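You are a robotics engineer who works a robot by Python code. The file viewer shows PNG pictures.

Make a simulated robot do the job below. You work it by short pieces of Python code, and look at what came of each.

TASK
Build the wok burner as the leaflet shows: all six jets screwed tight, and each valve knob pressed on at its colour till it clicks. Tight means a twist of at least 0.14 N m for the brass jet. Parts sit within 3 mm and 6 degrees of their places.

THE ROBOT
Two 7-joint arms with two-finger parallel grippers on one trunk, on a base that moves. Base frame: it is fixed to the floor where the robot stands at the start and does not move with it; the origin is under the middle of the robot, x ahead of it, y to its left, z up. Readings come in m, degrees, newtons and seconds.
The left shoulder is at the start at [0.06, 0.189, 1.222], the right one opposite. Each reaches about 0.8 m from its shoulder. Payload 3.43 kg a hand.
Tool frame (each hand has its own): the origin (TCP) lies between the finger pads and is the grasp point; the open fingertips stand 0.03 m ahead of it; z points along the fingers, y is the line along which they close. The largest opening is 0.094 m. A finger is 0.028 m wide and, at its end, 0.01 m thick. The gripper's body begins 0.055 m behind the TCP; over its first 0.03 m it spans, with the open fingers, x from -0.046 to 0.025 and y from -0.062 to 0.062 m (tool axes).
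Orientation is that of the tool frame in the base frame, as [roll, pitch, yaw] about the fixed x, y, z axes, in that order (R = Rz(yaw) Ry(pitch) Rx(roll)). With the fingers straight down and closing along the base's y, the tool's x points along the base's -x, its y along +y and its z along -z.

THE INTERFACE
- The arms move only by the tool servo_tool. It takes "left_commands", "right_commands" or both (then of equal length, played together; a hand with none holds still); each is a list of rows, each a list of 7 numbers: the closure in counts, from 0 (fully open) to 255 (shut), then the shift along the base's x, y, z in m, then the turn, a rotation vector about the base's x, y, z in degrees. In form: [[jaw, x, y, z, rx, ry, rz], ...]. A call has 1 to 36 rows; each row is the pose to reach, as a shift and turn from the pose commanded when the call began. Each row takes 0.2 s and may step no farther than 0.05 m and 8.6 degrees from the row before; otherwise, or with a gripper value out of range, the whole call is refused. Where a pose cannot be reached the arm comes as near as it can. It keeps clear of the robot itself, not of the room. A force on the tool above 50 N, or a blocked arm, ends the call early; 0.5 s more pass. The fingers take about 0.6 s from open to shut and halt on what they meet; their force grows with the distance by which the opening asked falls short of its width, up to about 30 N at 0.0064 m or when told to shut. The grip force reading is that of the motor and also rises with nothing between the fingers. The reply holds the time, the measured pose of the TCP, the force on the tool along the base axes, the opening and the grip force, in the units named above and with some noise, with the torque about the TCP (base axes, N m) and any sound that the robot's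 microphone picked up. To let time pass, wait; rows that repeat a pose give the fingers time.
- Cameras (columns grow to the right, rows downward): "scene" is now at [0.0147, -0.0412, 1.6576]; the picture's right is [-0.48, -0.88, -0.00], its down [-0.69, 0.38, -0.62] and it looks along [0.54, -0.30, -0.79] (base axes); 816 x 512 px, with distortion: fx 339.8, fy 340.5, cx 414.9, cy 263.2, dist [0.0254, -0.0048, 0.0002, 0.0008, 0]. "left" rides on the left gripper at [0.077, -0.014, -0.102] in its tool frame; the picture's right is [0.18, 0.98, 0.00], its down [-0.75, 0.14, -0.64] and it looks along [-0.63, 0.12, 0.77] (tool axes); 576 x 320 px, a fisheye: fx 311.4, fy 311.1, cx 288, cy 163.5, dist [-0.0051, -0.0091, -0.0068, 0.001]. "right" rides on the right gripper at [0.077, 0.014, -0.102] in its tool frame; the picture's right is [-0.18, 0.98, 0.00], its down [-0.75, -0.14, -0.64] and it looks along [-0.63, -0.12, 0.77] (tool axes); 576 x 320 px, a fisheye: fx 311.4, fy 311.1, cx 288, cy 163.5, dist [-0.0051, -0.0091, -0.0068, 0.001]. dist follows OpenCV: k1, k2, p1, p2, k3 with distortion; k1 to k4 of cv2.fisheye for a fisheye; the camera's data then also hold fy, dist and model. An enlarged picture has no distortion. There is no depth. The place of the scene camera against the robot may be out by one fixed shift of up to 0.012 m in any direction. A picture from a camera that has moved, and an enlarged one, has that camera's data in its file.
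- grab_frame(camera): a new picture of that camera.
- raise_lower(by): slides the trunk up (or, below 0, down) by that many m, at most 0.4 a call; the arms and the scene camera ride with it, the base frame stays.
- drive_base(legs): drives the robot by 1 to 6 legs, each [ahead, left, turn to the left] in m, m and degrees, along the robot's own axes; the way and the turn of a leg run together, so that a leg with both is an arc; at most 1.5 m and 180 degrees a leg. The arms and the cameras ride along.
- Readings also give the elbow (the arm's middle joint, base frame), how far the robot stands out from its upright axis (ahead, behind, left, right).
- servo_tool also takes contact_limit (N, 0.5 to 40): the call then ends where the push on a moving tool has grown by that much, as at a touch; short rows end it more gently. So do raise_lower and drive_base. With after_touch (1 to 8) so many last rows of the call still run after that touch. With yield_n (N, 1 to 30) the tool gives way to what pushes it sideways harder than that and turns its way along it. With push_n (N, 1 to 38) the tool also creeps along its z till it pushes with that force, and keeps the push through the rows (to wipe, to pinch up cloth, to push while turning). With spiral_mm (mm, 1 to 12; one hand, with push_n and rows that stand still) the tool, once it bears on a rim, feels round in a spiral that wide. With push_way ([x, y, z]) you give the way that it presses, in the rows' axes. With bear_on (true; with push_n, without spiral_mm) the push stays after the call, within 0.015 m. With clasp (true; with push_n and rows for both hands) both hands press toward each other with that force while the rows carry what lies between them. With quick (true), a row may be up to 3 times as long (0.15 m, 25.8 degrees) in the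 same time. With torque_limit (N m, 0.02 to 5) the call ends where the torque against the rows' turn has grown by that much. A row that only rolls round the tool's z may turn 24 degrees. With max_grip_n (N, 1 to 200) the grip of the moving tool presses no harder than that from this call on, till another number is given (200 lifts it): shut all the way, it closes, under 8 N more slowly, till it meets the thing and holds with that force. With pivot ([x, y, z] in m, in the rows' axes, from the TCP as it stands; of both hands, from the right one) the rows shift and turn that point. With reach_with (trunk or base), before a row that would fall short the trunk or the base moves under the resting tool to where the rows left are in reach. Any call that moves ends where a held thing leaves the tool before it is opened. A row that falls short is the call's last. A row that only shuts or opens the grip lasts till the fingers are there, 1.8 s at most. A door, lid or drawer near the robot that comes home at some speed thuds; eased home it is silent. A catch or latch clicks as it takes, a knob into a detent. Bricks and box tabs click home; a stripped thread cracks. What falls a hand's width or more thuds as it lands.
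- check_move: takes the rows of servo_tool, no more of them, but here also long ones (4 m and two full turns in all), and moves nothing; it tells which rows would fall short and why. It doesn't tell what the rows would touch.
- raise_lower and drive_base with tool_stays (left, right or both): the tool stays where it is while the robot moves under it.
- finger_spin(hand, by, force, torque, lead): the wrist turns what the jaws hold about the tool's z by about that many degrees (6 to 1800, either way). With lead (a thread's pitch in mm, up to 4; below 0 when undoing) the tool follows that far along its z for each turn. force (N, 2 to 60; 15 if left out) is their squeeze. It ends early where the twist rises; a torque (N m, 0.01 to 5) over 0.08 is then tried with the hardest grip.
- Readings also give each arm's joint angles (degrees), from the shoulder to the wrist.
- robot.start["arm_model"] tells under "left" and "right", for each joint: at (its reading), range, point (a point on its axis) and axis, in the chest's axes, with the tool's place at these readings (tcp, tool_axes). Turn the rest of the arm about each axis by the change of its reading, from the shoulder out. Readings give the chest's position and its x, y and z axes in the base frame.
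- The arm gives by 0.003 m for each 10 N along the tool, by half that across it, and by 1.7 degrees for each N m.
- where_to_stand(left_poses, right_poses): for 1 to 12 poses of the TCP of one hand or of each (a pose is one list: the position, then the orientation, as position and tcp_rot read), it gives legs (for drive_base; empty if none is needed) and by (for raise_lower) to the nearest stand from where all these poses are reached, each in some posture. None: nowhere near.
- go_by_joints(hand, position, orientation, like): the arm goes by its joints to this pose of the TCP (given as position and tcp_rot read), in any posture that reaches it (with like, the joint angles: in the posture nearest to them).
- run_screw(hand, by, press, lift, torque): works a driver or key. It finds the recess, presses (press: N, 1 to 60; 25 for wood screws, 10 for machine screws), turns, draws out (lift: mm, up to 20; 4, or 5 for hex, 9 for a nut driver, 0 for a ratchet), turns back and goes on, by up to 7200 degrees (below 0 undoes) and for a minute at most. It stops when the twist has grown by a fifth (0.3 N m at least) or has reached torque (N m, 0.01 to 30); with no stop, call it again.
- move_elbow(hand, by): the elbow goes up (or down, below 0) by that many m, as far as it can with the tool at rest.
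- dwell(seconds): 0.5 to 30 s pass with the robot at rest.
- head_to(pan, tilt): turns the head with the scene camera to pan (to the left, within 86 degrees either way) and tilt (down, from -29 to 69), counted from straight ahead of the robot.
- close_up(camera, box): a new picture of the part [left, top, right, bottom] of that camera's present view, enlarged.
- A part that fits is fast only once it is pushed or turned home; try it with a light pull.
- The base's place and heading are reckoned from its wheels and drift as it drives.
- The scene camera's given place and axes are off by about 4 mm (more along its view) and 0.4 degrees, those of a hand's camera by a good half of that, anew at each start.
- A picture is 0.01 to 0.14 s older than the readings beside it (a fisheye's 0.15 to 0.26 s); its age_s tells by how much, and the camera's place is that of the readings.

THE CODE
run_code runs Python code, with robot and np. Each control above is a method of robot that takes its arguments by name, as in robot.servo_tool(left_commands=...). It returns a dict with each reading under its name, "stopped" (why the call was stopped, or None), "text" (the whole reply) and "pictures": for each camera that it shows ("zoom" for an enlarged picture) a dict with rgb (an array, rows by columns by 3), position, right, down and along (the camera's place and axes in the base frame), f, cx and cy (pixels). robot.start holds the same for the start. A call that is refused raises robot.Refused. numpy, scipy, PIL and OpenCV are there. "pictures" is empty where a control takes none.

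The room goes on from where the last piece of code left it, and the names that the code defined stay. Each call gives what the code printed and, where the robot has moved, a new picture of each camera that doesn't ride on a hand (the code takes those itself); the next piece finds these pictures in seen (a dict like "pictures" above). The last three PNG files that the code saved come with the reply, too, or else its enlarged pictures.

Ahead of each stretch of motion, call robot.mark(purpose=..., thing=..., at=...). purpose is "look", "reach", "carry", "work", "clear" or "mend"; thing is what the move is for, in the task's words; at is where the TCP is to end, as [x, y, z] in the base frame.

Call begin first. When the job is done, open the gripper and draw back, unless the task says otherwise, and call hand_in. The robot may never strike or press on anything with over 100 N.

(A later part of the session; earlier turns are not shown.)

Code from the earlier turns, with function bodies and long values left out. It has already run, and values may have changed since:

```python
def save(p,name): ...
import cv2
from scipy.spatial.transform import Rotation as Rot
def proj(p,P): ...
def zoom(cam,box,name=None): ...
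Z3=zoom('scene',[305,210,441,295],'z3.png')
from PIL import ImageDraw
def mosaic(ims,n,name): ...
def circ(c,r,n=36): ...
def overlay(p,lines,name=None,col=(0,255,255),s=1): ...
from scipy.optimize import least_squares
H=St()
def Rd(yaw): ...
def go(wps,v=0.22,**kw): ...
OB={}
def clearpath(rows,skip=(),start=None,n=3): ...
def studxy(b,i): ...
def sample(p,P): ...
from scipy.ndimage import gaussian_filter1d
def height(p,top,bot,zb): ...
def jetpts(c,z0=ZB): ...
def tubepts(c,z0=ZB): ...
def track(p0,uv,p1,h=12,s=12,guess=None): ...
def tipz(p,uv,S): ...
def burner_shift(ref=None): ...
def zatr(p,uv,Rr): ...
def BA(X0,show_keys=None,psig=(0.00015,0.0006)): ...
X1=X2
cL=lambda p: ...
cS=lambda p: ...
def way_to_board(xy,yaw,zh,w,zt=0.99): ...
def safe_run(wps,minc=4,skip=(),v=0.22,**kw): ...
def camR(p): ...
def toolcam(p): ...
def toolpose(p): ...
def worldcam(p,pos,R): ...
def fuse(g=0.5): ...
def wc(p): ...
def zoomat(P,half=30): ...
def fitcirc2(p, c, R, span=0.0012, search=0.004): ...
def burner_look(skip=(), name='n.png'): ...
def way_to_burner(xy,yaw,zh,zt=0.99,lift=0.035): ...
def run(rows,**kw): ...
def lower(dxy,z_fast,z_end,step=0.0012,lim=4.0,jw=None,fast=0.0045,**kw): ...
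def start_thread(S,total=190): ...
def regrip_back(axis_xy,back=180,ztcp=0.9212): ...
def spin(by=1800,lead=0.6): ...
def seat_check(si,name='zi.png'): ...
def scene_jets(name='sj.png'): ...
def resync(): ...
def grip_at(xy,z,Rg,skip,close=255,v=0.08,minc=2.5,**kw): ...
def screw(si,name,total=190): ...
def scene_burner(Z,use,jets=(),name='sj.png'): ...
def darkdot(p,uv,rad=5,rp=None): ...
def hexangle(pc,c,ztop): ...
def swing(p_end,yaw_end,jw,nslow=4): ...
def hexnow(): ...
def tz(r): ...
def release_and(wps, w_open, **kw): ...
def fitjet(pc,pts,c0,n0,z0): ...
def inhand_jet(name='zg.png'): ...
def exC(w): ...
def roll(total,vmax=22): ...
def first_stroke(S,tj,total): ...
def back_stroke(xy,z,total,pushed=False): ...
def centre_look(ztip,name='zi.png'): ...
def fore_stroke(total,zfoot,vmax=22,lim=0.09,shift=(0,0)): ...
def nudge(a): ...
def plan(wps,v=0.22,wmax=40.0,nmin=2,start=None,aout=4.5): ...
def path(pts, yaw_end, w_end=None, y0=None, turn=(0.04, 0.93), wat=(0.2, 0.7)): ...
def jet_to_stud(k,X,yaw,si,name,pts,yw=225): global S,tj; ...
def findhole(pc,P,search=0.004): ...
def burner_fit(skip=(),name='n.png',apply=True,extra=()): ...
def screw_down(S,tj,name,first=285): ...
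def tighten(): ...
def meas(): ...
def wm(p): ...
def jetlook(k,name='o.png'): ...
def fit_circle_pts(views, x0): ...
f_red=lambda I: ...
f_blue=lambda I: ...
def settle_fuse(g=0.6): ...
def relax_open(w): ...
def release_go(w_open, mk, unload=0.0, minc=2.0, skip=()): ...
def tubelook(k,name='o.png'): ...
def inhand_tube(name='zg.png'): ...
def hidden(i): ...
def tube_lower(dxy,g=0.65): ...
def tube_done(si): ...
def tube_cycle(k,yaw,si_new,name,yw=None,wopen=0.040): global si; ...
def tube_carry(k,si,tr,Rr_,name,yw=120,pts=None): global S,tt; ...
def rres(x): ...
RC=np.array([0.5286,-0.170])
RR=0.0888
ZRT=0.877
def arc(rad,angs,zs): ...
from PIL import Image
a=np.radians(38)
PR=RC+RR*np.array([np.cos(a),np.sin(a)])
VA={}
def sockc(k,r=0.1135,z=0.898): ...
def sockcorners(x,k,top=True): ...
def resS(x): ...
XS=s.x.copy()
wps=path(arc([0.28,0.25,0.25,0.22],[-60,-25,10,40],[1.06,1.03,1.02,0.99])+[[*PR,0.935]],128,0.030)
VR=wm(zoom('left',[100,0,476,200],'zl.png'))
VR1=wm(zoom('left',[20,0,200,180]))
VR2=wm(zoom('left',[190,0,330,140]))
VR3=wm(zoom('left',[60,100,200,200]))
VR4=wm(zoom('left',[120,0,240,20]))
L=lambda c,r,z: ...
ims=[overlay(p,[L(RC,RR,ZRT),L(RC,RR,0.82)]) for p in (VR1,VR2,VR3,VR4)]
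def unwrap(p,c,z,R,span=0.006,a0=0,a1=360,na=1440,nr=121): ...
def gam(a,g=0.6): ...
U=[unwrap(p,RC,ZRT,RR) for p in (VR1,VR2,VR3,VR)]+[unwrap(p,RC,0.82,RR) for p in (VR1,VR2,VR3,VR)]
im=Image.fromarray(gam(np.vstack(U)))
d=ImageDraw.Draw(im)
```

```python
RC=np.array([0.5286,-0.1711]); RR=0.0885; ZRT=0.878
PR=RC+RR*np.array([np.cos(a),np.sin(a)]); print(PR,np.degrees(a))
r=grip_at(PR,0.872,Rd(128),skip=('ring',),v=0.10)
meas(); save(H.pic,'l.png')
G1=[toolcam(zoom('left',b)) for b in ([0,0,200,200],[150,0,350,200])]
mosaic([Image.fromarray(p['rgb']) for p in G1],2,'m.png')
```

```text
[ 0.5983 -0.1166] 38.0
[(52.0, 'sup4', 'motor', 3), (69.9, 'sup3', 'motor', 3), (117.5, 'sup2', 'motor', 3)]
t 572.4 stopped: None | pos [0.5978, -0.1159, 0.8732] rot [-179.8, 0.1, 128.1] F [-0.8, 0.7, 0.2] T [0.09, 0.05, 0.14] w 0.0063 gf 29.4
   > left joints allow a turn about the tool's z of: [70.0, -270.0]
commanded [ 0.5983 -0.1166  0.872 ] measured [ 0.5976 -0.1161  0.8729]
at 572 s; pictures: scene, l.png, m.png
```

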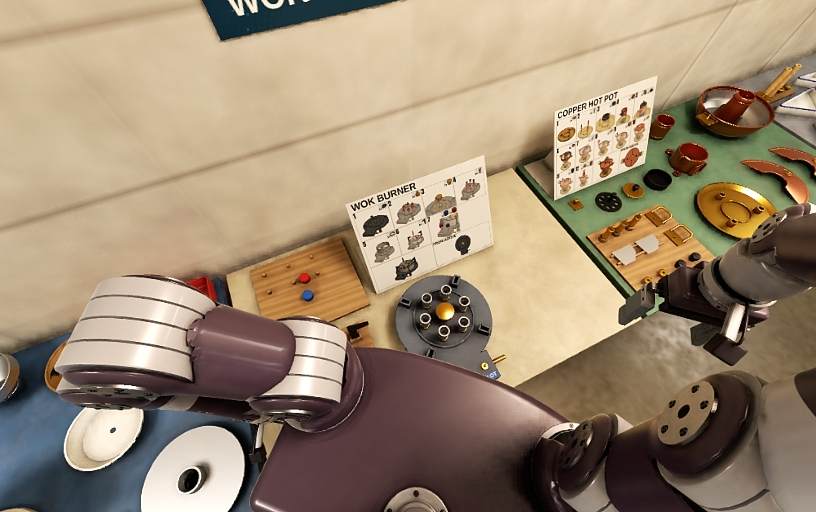

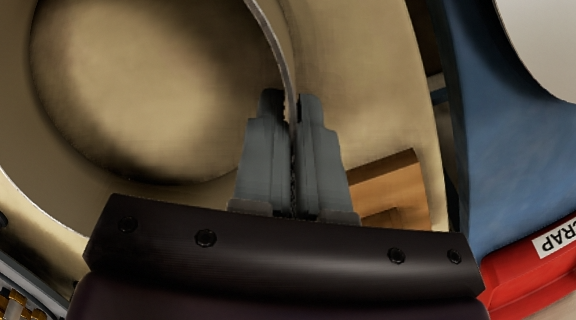

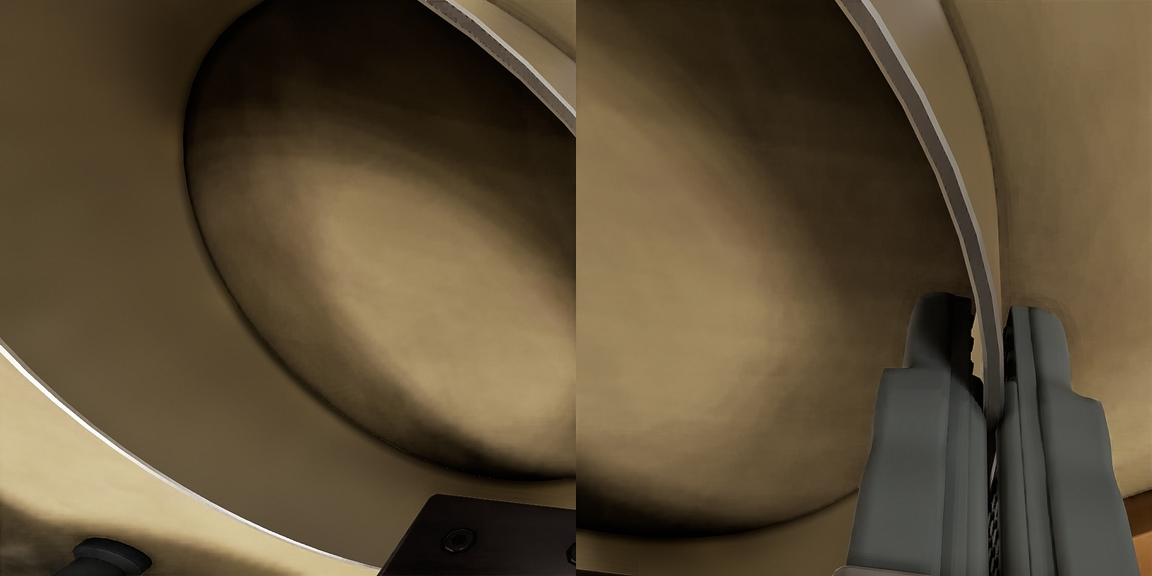

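```python
if 'ring' in OB: del OB['ring']
C=np.array([0.5137,-0.5723]); b=np.radians(343); PB=C+RR*np.array([np.cos(b),np.sin(b)]); print(PB)
def chk(rows):
    t=robot.check_move(left_commands=[list(map(float,r)) for r in rows])['text']; return t
def ringclear(rows,start=None,sag=0.008):
    p0,R0=(H.p,H.R) if start is None else start
    P0=np.vstack([circ([0,-0.0885,z],0.09,72) for z in (-0.006,0.02,0.052+sag)])
    out={}
    allr=np.vstack([np.zeros(7),rows])
    for i in range(len(rows)):
      for f in (0.5,1):
        r=allr[i]*(1-f)+allr[i+1]*f
        R=Rot.from_rotvec(r[4:],degrees=True).as_matrix()@R0; P=p0+r[1:4]+P0@R.T
        for k,O in OB.items():
            d=np.sqrt(((P[:,None,:]-O[None,::3,:])**2).sum(-1)).min()
            if d<out.get(k,(9,))[0]: out[k]=(d,i)
    return sorted([(round(v[0]*1000,1),k,v[1]) for k,v in out.items()])[:5]
print(H.p+H.R@np.array([0,-0.0885,0]), H.p+H.R@np.array([0,0.0885,0]))
for nm,pts in dict(direct=[[0.598,-0.117,0.93],[0.60,-0.14,1.0],[0.61,-0.25,1.025],[0.61,-0.45,1.025],[*PB,1.015]],
   mid=[[0.598,-0.117,0.93],[0.62,-0.13,1.0],[0.67,-0.22,1.025],[0.66,-0.36,1.025],[0.62,-0.5,1.025],[*PB,1.015]],
   wide=[[0.598,-0.117,0.93],[0.61,-0.11,1.0],[0.67,-0.13,1.025],[0.72,-0.22,1.025],[0.70,-0.36,1.025],[0.63,-0.5,1.025],[*PB,1.015]]).items():
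    rows=plan(path(pts,73,turn=(0.2,0.93)),v=0.16); print(nm,len(rows),chk(rows),clearpath(rows))
```

```text
[ 0.5983 -0.5982]
[ 0.5286 -0.1711  0.872 ] [ 0.6681 -0.0621  0.872 ]
direct 23 every row is in reach [(49.6, 's4', 'f-', 20), (50.2, 's3', 'f-', 22), (52.1, 'sup4', 'motor', 0)]
mid 24 every row is in reach [(50.0, 's4', 'f-', 22), (50.2, 's3', 'f-', 23), (51.0, 'sup3', 'f+', 7)]
wide 27 every row is in reach [(50.1, 's4', 'f-', 25), (50.2, 's3', 'f-', 26), (52.1, 'sup4', 'motor', 0)]
at 572 s; pictures: scene
```

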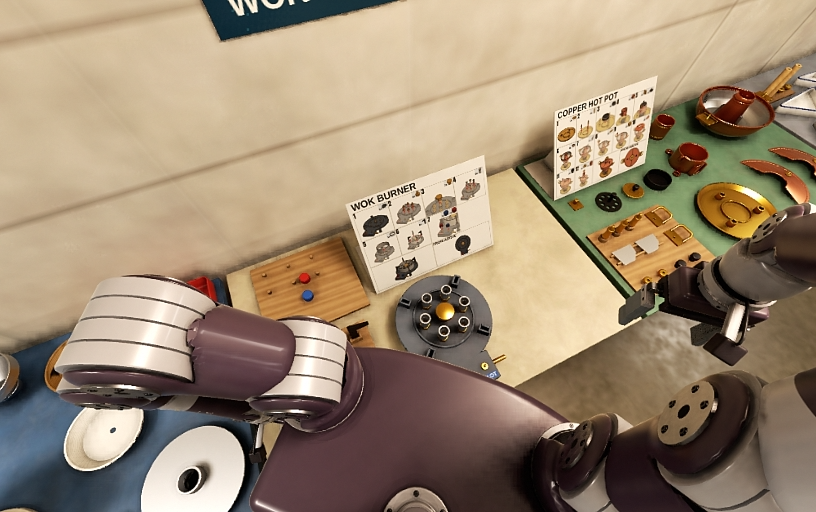

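```python
robot.mark(purpose='carry',thing='ring',at=[float(PB[0]),float(PB[1]),0.930])
r=go(path([[0.5983,-0.1166,0.895],[0.5983,-0.1166,0.918]],128),v=0.08)
meas(); save(H.pic,'l.png')
G2=[toolcam(zoom('left',b)) for b in ([0,0,200,200],[150,0,350,200])]
mosaic([Image.fromarray(p['rgb']) for p in G2],2,'m.png')
```

```text
t 573.7 stopped: None | pos [0.5984, -0.1182, 0.9208] rot [179.4, -0.1, 127.9] F [0.0, -0.5, -5.3] T [0.24, -0.39, -0.02] w 0.0068 gf 30.3
   > left joints allow a turn about the tool's z of: [70.0, -270.0]
commanded [ 0.5983 -0.1166  0.918 ] measured [ 0.5991 -0.1175  0.9205]
at 574 s; pictures: scene, l.png, m.png
```

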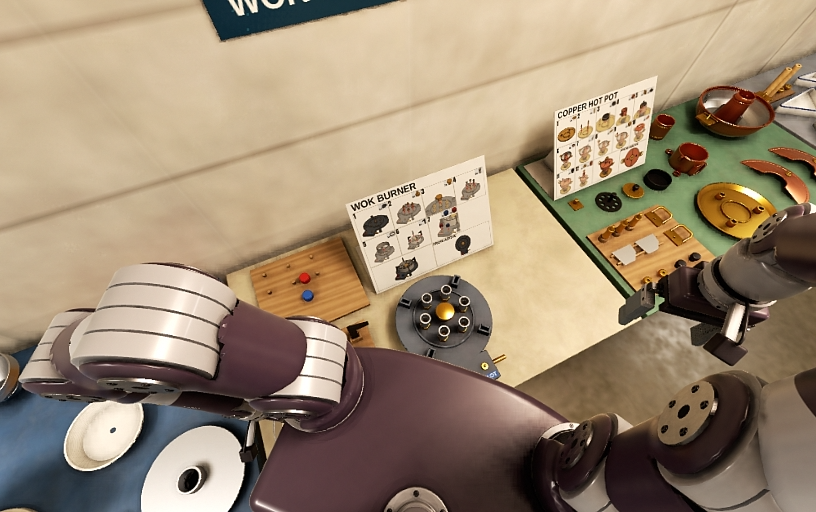

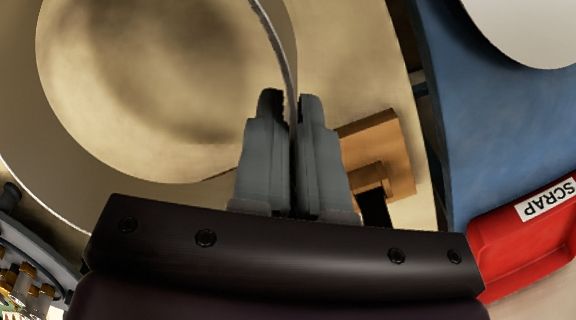

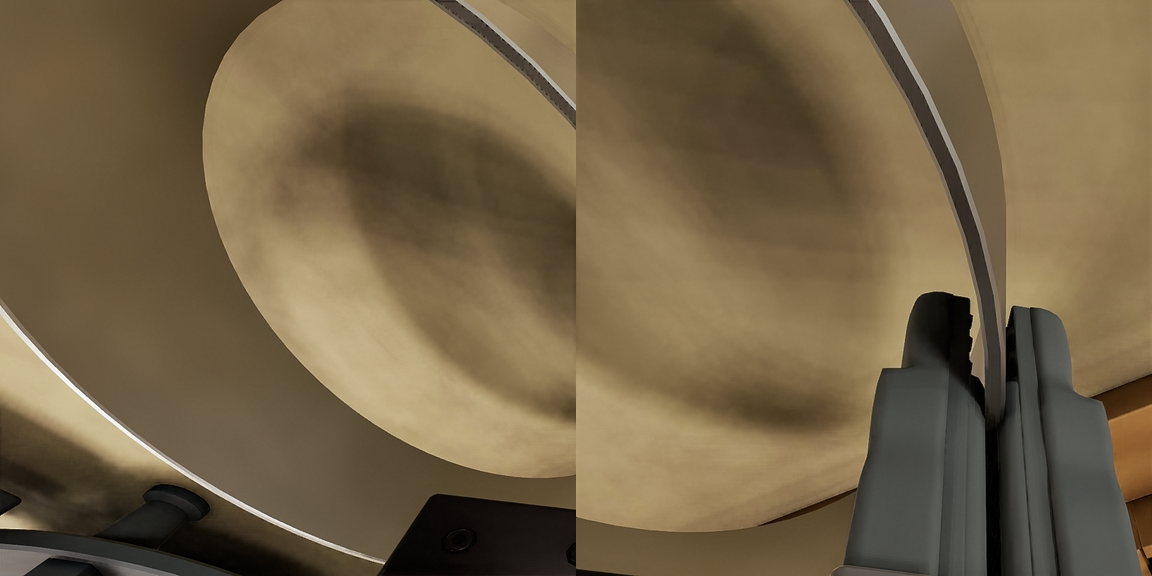

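```python
def ringcurves(x,n=720):
    # x: centre of foot (3), tilt rotvec about x,y (deg); tool frame, z down
    R=Rot.from_rotvec([x[3],x[4],0],degrees=True).as_matrix()
    f=lambda r,h: x[:3]+circ([0,0,-h],r,n)@R.T
    return dict(bi=f(0.087,0),bo=f(0.090,0),ti=f(0.087,0.058),to=f(0.090,0.058))
def cdist(p,P,q):
    fr=(P-p['position'])@p['along']>0.01; uv=proj(p,P); A=uv[:-1];B=uv[1:]; ok=fr[:-1]&fr[1:]; A=A[ok];B=B[ok]
    d=B-A; t=np.clip(((q-A)*d).sum(1)/(d*d).sum(1),0,1); e=q-(A+t[:,None]*d); k=np.argmin((e*e).sum(1))
    return float((d[k,0]*e[k,1]-d[k,1]*e[k,0])/np.linalg.norm(d[k]))
def fitring(obs,x0):
    def res(x):
        cv=ringcurves(x); return np.array([cdist(p,cv[k],np.array(q,float)) for p,k,pts in obs for q in pts])
    s=least_squares(res,x0,x_scale=[.001]*3+[1,1],loss='soft_l1',f_scale=1.5); print(np.round(s.x,4),np.round(s.fun,1)); return s.x
obs=[(G2[0],'bi',[(278,0),(203,140),(233,270),(300,365),(400,442),(520,477)]),(G2[0],'to',[(0,315),(100,420),(200,489),(300,539),(370,562)]),(G2[0],'ti',[(430,0),(500,56),(575,130)]),
(G2[1],'ti',[(271,0),(354,160),(399,290)]),(G2[1],'bi',[(0,519),(130,532),(200,521)]),(G2[1],'bo',[(377,0),(419,110),(430,220)])]
XR=fitring(obs,np.array([0,-0.0885,0.055,0,0]))
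cv=ringcurves(XR)
def vis(p,P): return P[(P-p['position'])@p['along']>0.02]
def ovl(p,curves,col=(0,255,255),step=6):
    im=Image.fromarray(p['rgb']); d=ImageDraw.Draw(im)
    for P in curves:
        for u,v in proj(p,vis(p,P)[::step]): d.ellipse([u-1,v-1,u+1,v+1],fill=col)
    return im
mosaic([ovl(p,cv.values()) for p in G2],2,'m.png'); robot.grab_frame(camera='left');
```

```text
[ 0.0006 -0.0853  0.0551 -1.9039 -0.0965] [ 0.5  4.   0.7 -0.2 -0.8  1.4  0.4 -4.9 -3.6 -2.9 -1.3 -0.2  1.1  0.6 -2.7  3.   0.3  0.5  2.1  3.6 -1.4 -3.4  1.2]
at 574 s; pictures: m.png
```

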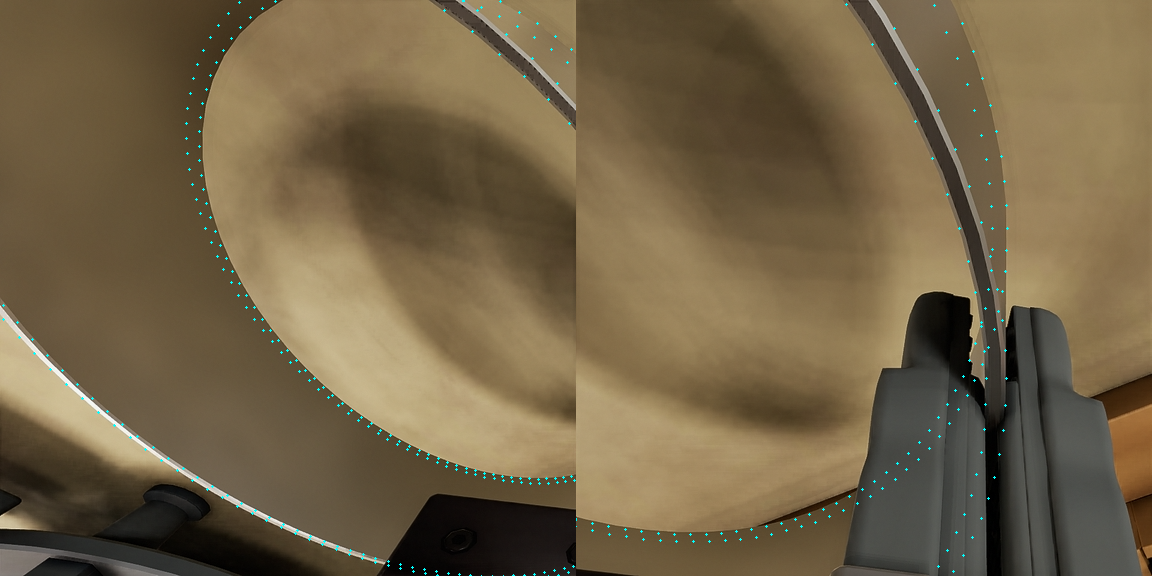

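```python
Rx=lambda d:Rot.from_rotvec([d,0,0],degrees=True).as_matrix()
Ract=Rd(73)@Rx(1.9); off=Ract@XR[:3]; print(off)
PBt=np.r_[C-off[:2],0.955-off[2]]; print(PBt)
wps=path([[0.599,-0.117,0.95],[0.62,-0.13,1.005],[0.67,-0.22,1.03],[0.66,-0.36,1.03],[0.62,-0.5,1.03],[*PBt[:2]+[0.002,0.012],1.025],PBt],73,turn=(0.15,0.9))
n=len(wps); wps=[(p,R@Rx(2.6*min(1,(i+1)/3)),j) for i,(p,R,j) in enumerate(wps)]
rows=plan(wps,v=0.16); print(len(rows),chk(rows),clearpath(rows)); rc=ringclear(rows,sag=0.006); print(rc)
if rc[0][0]>8:
    r=run(rows); meas(); save(H.pic,'l.png')
    ZS=cS(zoom('scene',[385,265,505,365],'zs.png'))
```

```text
[-0.0831  0.026  -0.0522]
[ 0.5968 -0.5983  1.0072]
23 every row is in reach [(42.5, 's3', 'f-', 22), (42.6, 's4', 'f-', 22), (55.4, 'sup3', 'f+', 6)]
[(np.float64(18.5), 's3', 22), (np.float64(18.5), 's4', 22), (np.float64(22.8), 's5', 22), (np.float64(23.5), 's2', 22), (np.float64(27.9), 's0', 22)]
t 579.9 stopped: None | pos [0.5958, -0.5992, 1.0072] rot [-177.5, 0.1, 73.0] F [-0.1, 0.2, -5.5] T [-0.17, -0.5, 0.01] w 0.0068 gf 30.0
   > left joints allow a turn about the tool's z of: [130.0, -220.0]
commanded [ 0.5968 -0.5983  1.0072] measured [ 0.5957 -0.5988  1.0079]
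at 580 s; pictures: scene, l.png, zs.png
```

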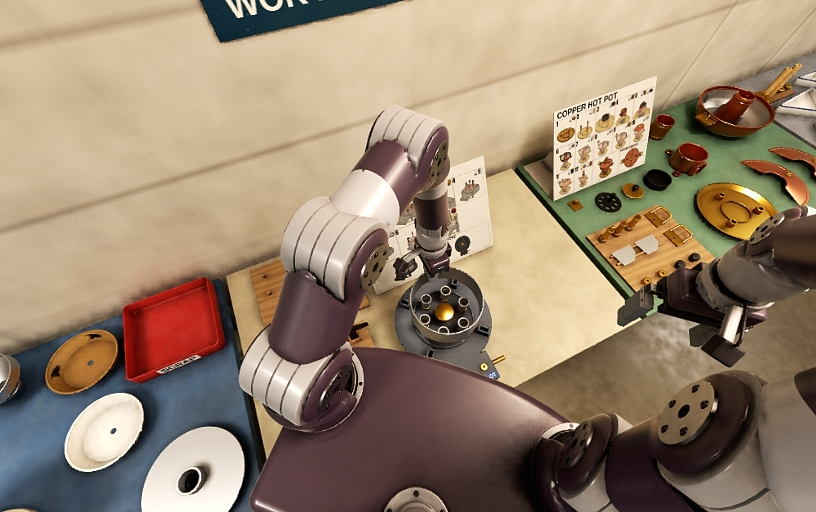

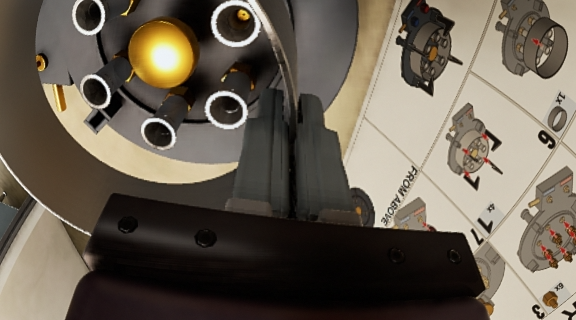

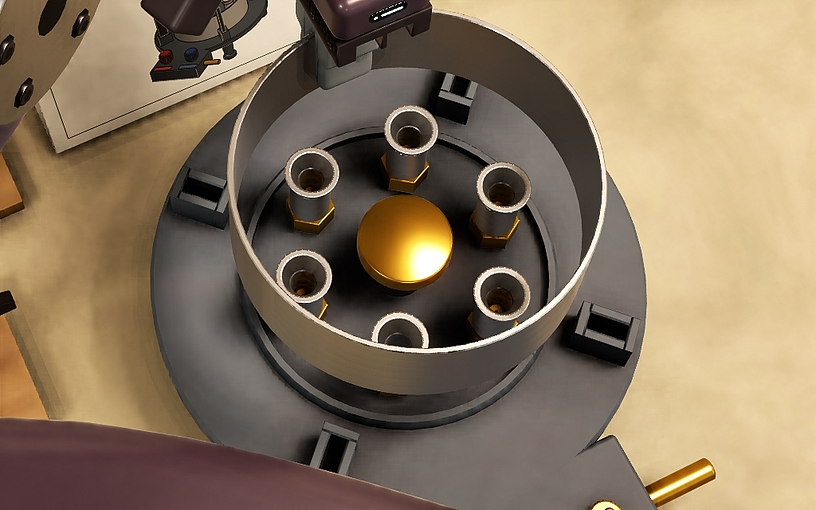

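```python
def toW(P,pos=None,R=None): 
    pos=H.mp if pos is None else pos; R=H.mR if R is None else R
    return pos+P@R.T
G3=[zoom('left',b) for b in ([0,0,200,200],[150,0,350,200])]
G3t=[toolcam(p) for p in G3]; G3w=[wm(p) for p in G3]
ZS=cS(zoom('scene',[404,262,490,345]))
ZS['position']=ZS['position']-np.r_[XS[8:10],0]
ZRr=zoom('right',[400,0,576,100])
cvw=[toW(P) for P in ringcurves(XR).values()]
rim=[circ([*C,0.888],0.0807,720),circ([*C,0.888],0.0845,720)]
tubes=[circ([*studxy(X1['bur'],i)[:2],0.938],0.0144,180) for i in range(6)]
def ovl2(p,A,B,step=8):
    im=ovl(p,A,step=step); q=dict(p); q['rgb']=np.array(im); return ovl(q,B,(255,0,255),step=step)
mosaic([ovl2(ZS,cvw,rim+tubes),ovl2(G3w[0],cvw,rim+tubes),ovl2(G3w[1],cvw,rim+tubes),ovl2(ZRr,cvw,rim+tubes)],2,'m.png')
```

```text
at 580 s; pictures: m.png
```

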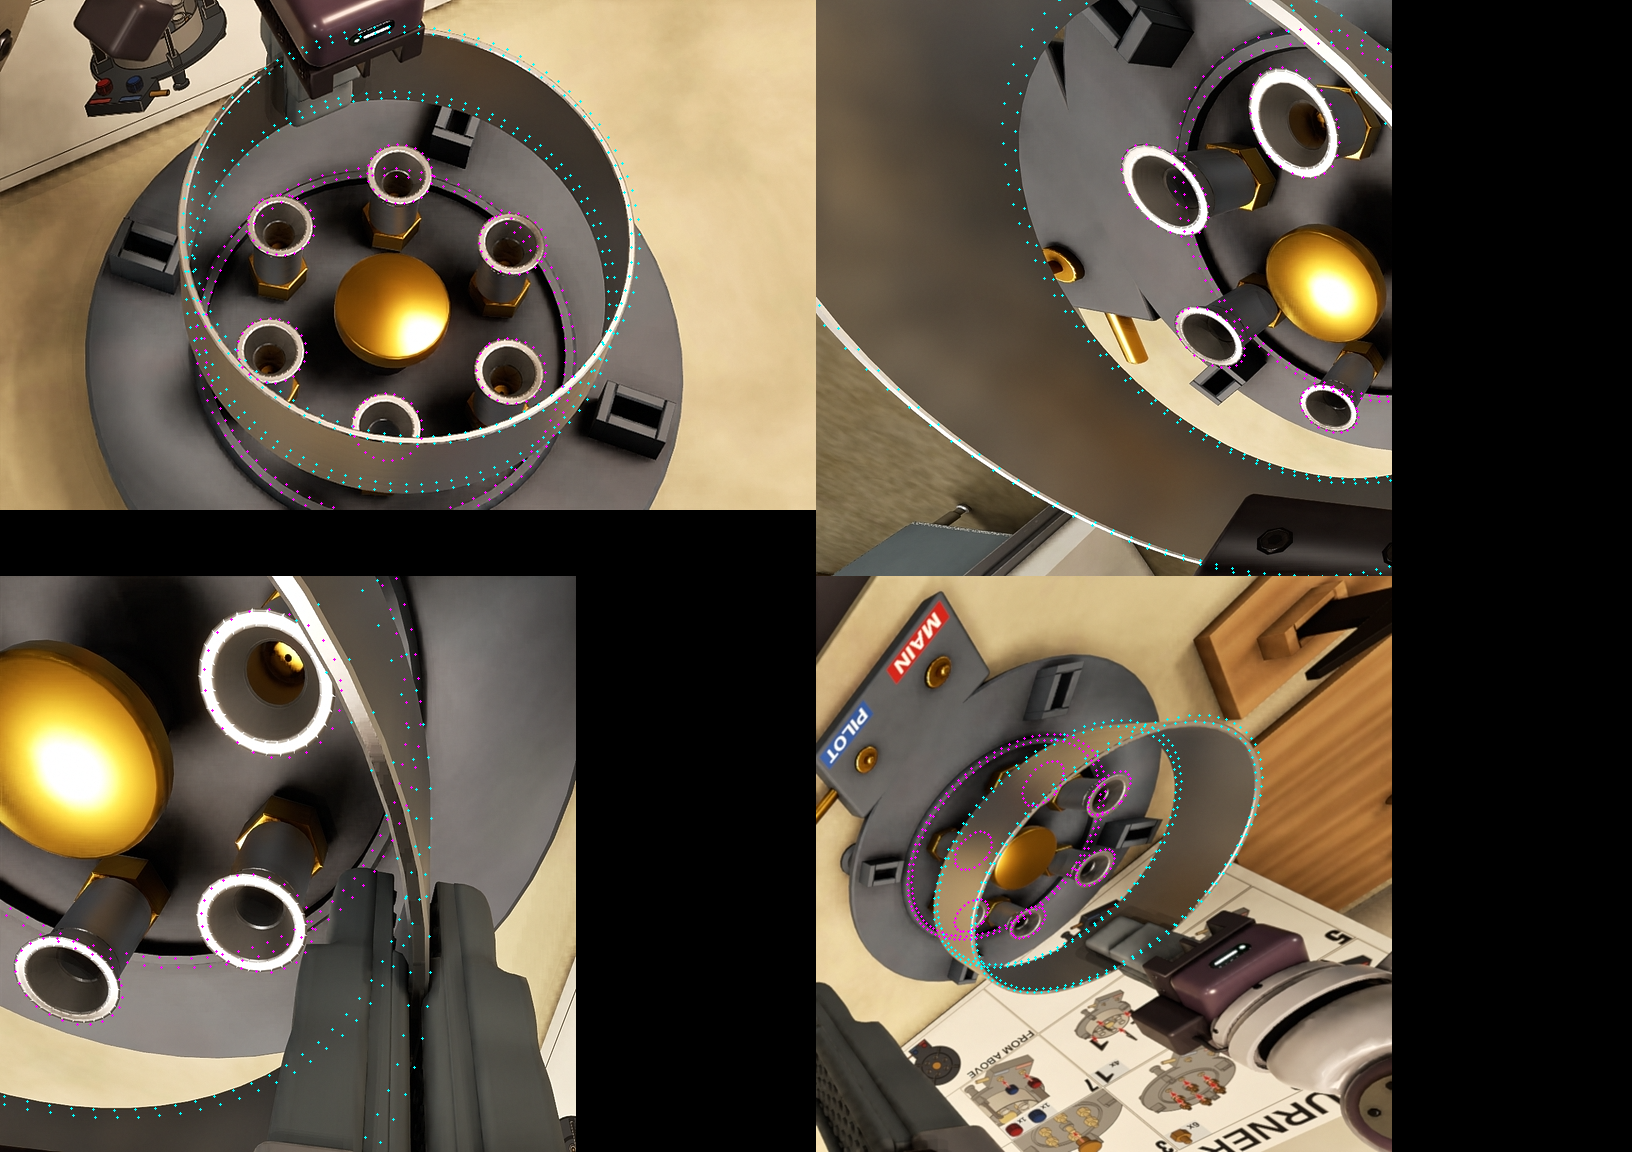

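```python
rows=plan([(H.p+[0,0,-0.03],H.R,H.j),(np.r_[H.p[:2],0.947],H.R,H.j)],v=0.07); print(clearpath(rows),ringclear(rows,sag=0.003))
r=run(rows); meas()
G4=[zoom('left',b) for b in ([0,0,200,200],[150,0,350,200])]
G4t=[toolcam(p) for p in G4]; G4w=[wm(p) for p in G4]
ZS=cS(zoom('scene',[404,275,486,352])); ZS['position']=ZS['position']-np.r_[XS[8:10],0]
ZRr=zoom('right',[400,0,560,80])
cvw=[toW(P) for P in ringcurves(XR).values()]
mosaic([ovl2(ZS,cvw,rim+tubes),ovl2(G4w[0],cvw,rim+tubes),ovl2(G4w[1],cvw,rim+tubes),ovl2(ZRr,cvw,rim+tubes)],2,'m.png')
```

```text
[(14.2, 's3', 'F-', 6), (14.5, 's4', 'F-', 6), (31.6, 'rim', 'f-', 6)] [(np.float64(8.9), 'rim', 6), (np.float64(14.3), 's4', 2), (np.float64(14.4), 's3', 1), (np.float64(15.4), 'sock3', 6), (np.float64(16.9), 'sock0', 6)]
t 581.6 stopped: None | pos [0.5965, -0.5986, 0.9485] rot [-177.3, 0.1, 73.0] F [-0.8, 0.8, -5.8] T [-0.13, -0.43, 0.0] w 0.0068 gf 29.6
   > left joints allow a turn about the tool's z of: [130.0, -220.0]
commanded [ 0.5968 -0.5983  0.947 ] measured [ 0.5967 -0.599   0.9483]
at 582 s; pictures: scene, m.png
```

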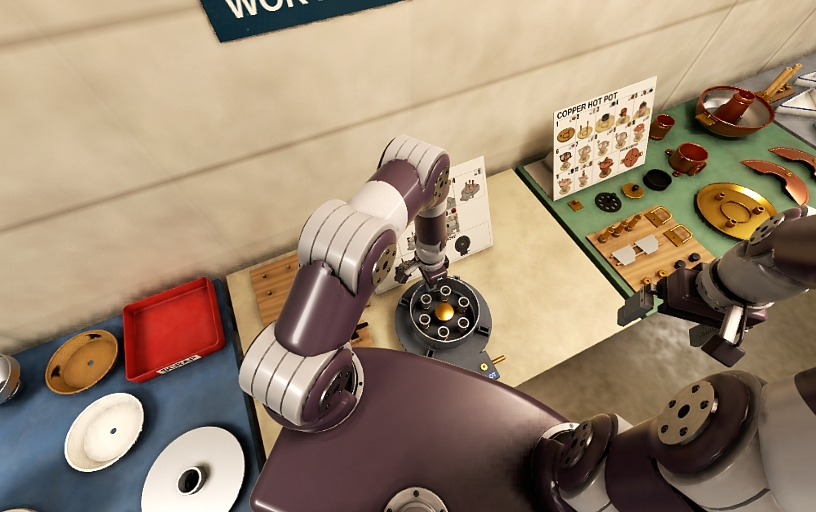

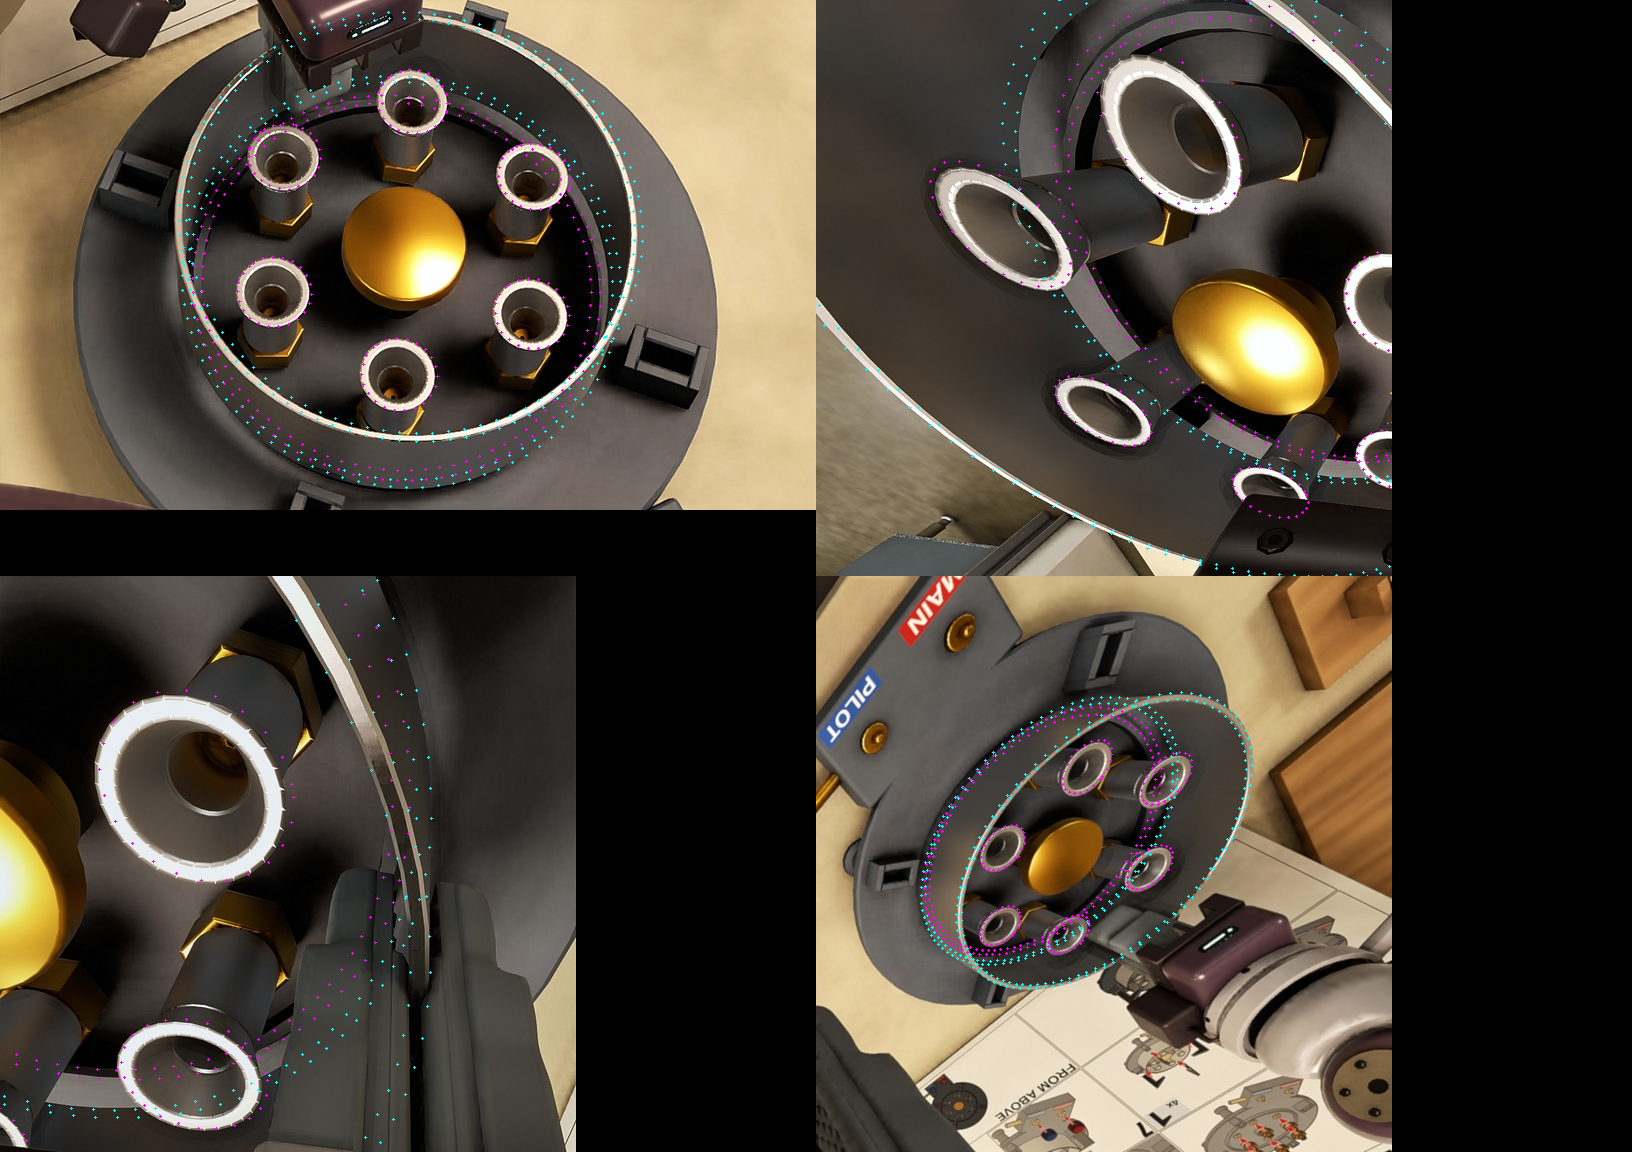

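```python
def brightcirc(p,c,R,span=0.004,angs=None,it=3,fixR=False):
    c=np.array(c,float)
    for i in range(it):
        a=np.radians(np.arange(0,360,4) if angs is None else np.array(angs)); rr=R+np.linspace(-span,span,81)
        P=np.stack([c[0]+np.cos(a)[:,None]*rr,c[1]+np.sin(a)[:,None]*rr,np.full((len(a),81),c[2])],-1)
        I,ok=sample(p,P); g=I.mean(-1); g=gaussian_filter1d(g,81*0.0008/(2*span),axis=1)
        k=g.argmax(1); st=g.max(1)-np.maximum(g[:,:8].mean(1),g[:,-8:].mean(1)); good=ok.all(1)&(st>25)
        Q=P[np.arange(len(a)),k][good]
        s=least_squares(lambda x:np.r_[np.linalg.norm(Q[:,:2]-x[:2],axis=1)-x[2],(x[2]-R)*(100 if fixR else 0)],[c[0],c[1],R],loss='cauchy',f_scale=0.0003,x_scale=0.001)
        c[:2]=s.x[:2]; R=s.x[2]
    return c,R,float(np.median(np.abs(s.fun))),int(good.sum())
def tubecentre(p,z=0.938):
    cs=np.array([brightcirc(p,[*studxy(X1['bur'],i)[:2],z],0.0128,span=0.004)[0] for i in range(6)])
    m=cs.mean(0); return m,np.linalg.norm(cs-m,axis=1)
print(tubecentre(ZS))
ctop=toW((XR[:3]+[0,-0.0019,-0.058])[None])[0]; print('pred',ctop)
for z in (0.952,0.954,0.956): print(brightcirc(ZS,[*ctop[:2],z],0.0885))
U=[unwrap(ZS,C,0.954,0.0885),unwrap(G4w[0],C,0.888,0.0845,span=0.012,nr=241),unwrap(G4w[0],C,0.896,0.087,span=0.012,nr=241)]
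im=Image.fromarray(gam(np.vstack(U))); d=ImageDraw.Draw(im)
for y0,h in ((0,121),(121,241),(362,241)):
    for x in range(0,1440,120): d.line([(x,y0+h//2),(x+6,y0+h//2)],fill=(0,255,255)); d.text((x,y0),str(x//4),fill=(255,255,0))
im.save('m.png'); robot.grab_frame(camera='left');
```

```text
(array([ 0.5136, -0.5718,  0.938 ]), array([0.0577, 0.0579, 0.0579, 0.0579, 0.0576, 0.0578]))
pred [ 0.5136 -0.573   0.9553]
(array([ 0.5154, -0.5726,  0.952 ]), np.float64(0.08880122921886678), 0.00021417774308819804, 78)
(array([ 0.5149, -0.5719,  0.954 ]), np.float64(0.08858411025735984), 0.00021277195286080464, 78)
(array([ 0.5144, -0.5712,  0.956 ]), np.float64(0.08836835300553642), 0.00021749983185957722, 78)
at 582 s; pictures: m.png
```

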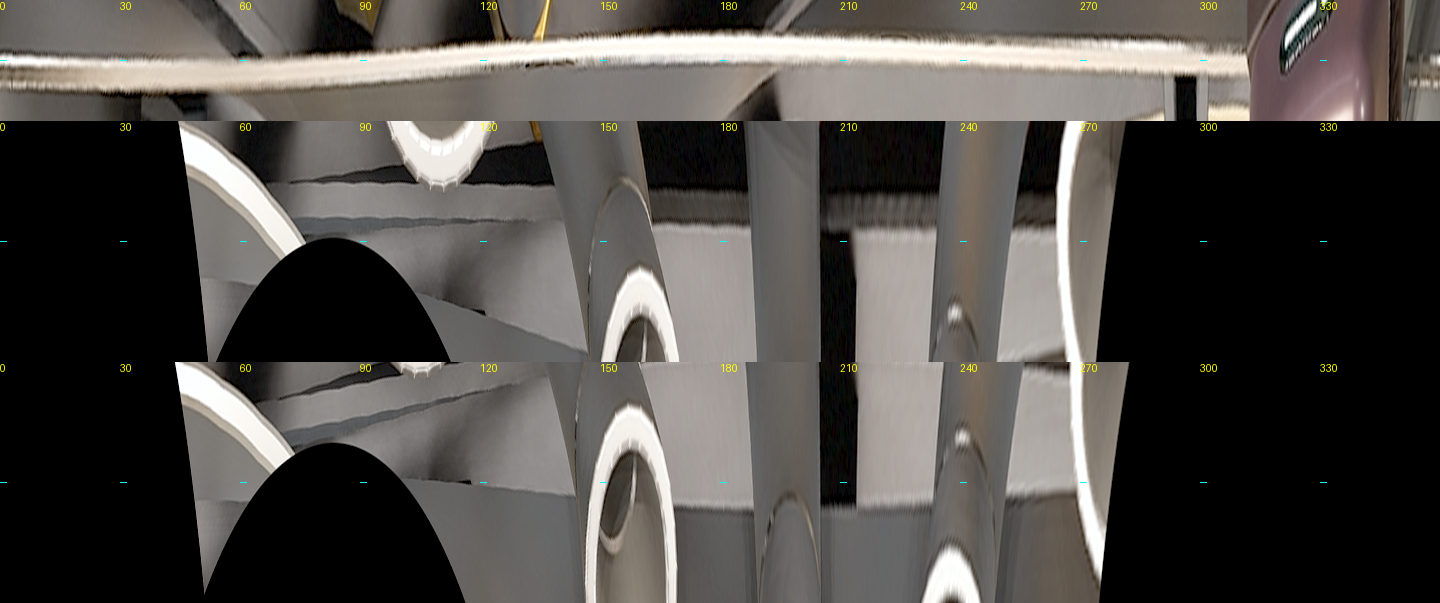

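```python
r=lower([-0.0007,-0.0001],0.934,0.923,step=0.0012,lim=4.5)
meas()
G5=[zoom('left',b) for b in ([0,0,200,200],[150,0,350,200])]; G5w=[wm(p) for p in G5]
ZS=cS(zoom('scene',[404,275,486,352])); ZS['position']=ZS['position']-np.r_[XS[8:10],0]
ZRr=zoom('right',[400,0,560,80])
print(tubecentre(ZS))
for z in (0.934,0.936,0.938): print(brightcirc(ZS,[*C,z],0.0885))
mosaic([Image.fromarray(gam(p['rgb'],0.75)) for p in (ZS,G5[0],G5[1],ZRr)],2,'m.png')
```

```text
t 583.7 stopped: stopped in row 8 (left hand): the force on the tool changed by as much as was asked; the commanded pose now lies on the row's line, as far along as the tool got | pos [0.5956, -0.5987, 0.9328] rot [-177.3, 0.1, 73.1] F [-1.3, -1.4, -3.8] T [-0.17, -0.45, 0.05] w 0.0068 gf 30.4
   > left joints allow a turn about the tool's z of: [130.0, -230.0]
   > stopped in row 8 (left hand): the force on the tool changed by as much as was asked; the commanded pose now lies on the row's line, as far along as the tool got
commanded [ 0.5961 -0.5984  0.9328] measured [ 0.596  -0.5983  0.9331]
(array([ 0.5136, -0.5718,  0.938 ]), array([0.0577, 0.0579, 0.0579, 0.0579, 0.0576, 0.0579]))
(array([ 0.5156, -0.5735,  0.934 ]), np.float64(0.08917072767357612), 0.00020470109105756584, 78)
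(array([ 0.5151, -0.5728,  0.936 ]), np.float64(0.08895529883634343), 0.0002107794029649196, 78)
(array([ 0.5146, -0.5721,  0.938 ]), np.float64(0.08874927025903845), 0.0002049520692049417, 78)
at 584 s; pictures: scene, m.png
```

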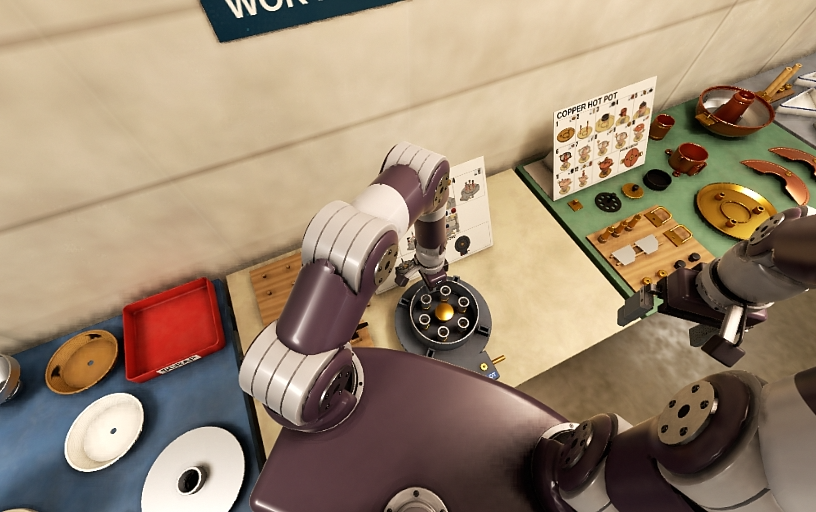

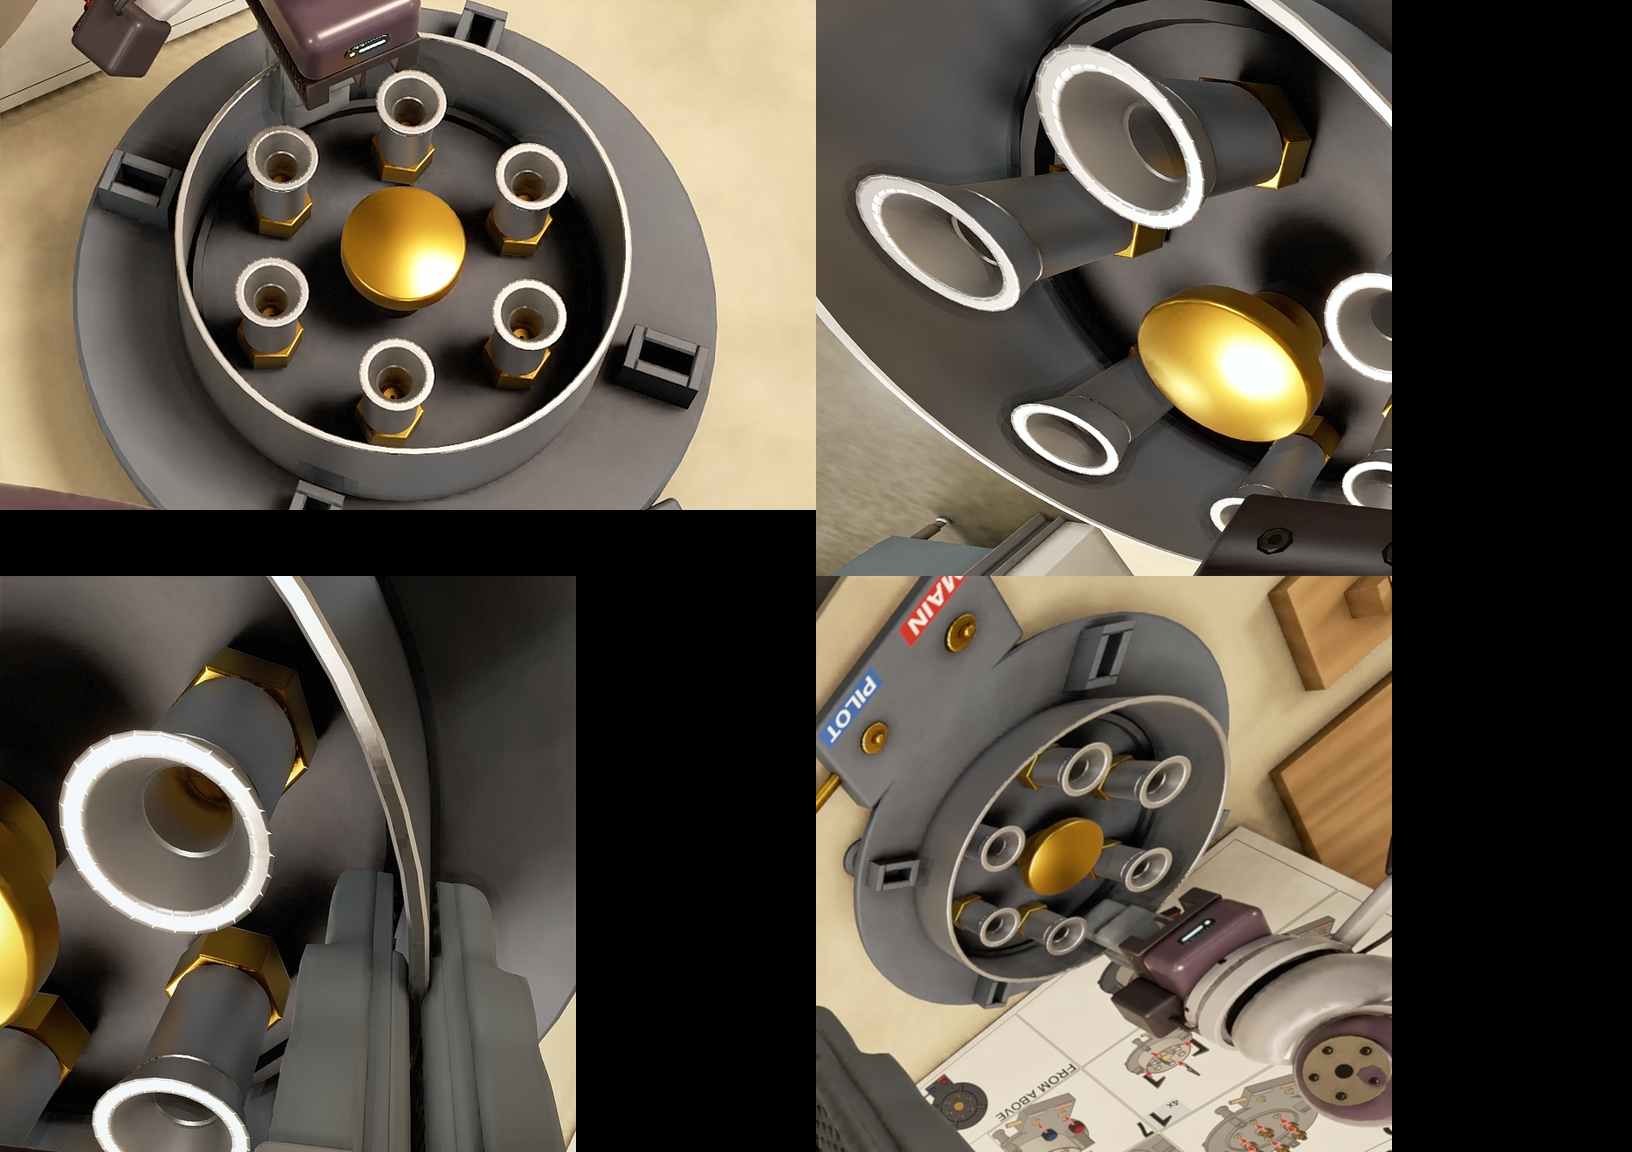

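```python
ZP=cS(zoom('scene',[335,310,385,355])); ZP['position']=ZP['position']-np.r_[XS[8:10],0]
ZQ=zoom('right',[500,0,576,20])
ZL=wm(zoom('left',[300,0,440,60]))
print([k for k in ('Z3','Z2') if k in globals()], OB['sup1'].min(0),OB['sup1'].max(0))
mosaic([Image.fromarray(gam(p['rgb'],0.6)) for p in (ZP,VA['sup'],ZQ,Z3)],2,'m.png')
```

```text
['Z3', 'Z2'] [ 0.6252 -0.4088  0.831 ] [ 0.6517 -0.3484  0.942 ]
at 584 s; pictures: m.png
```

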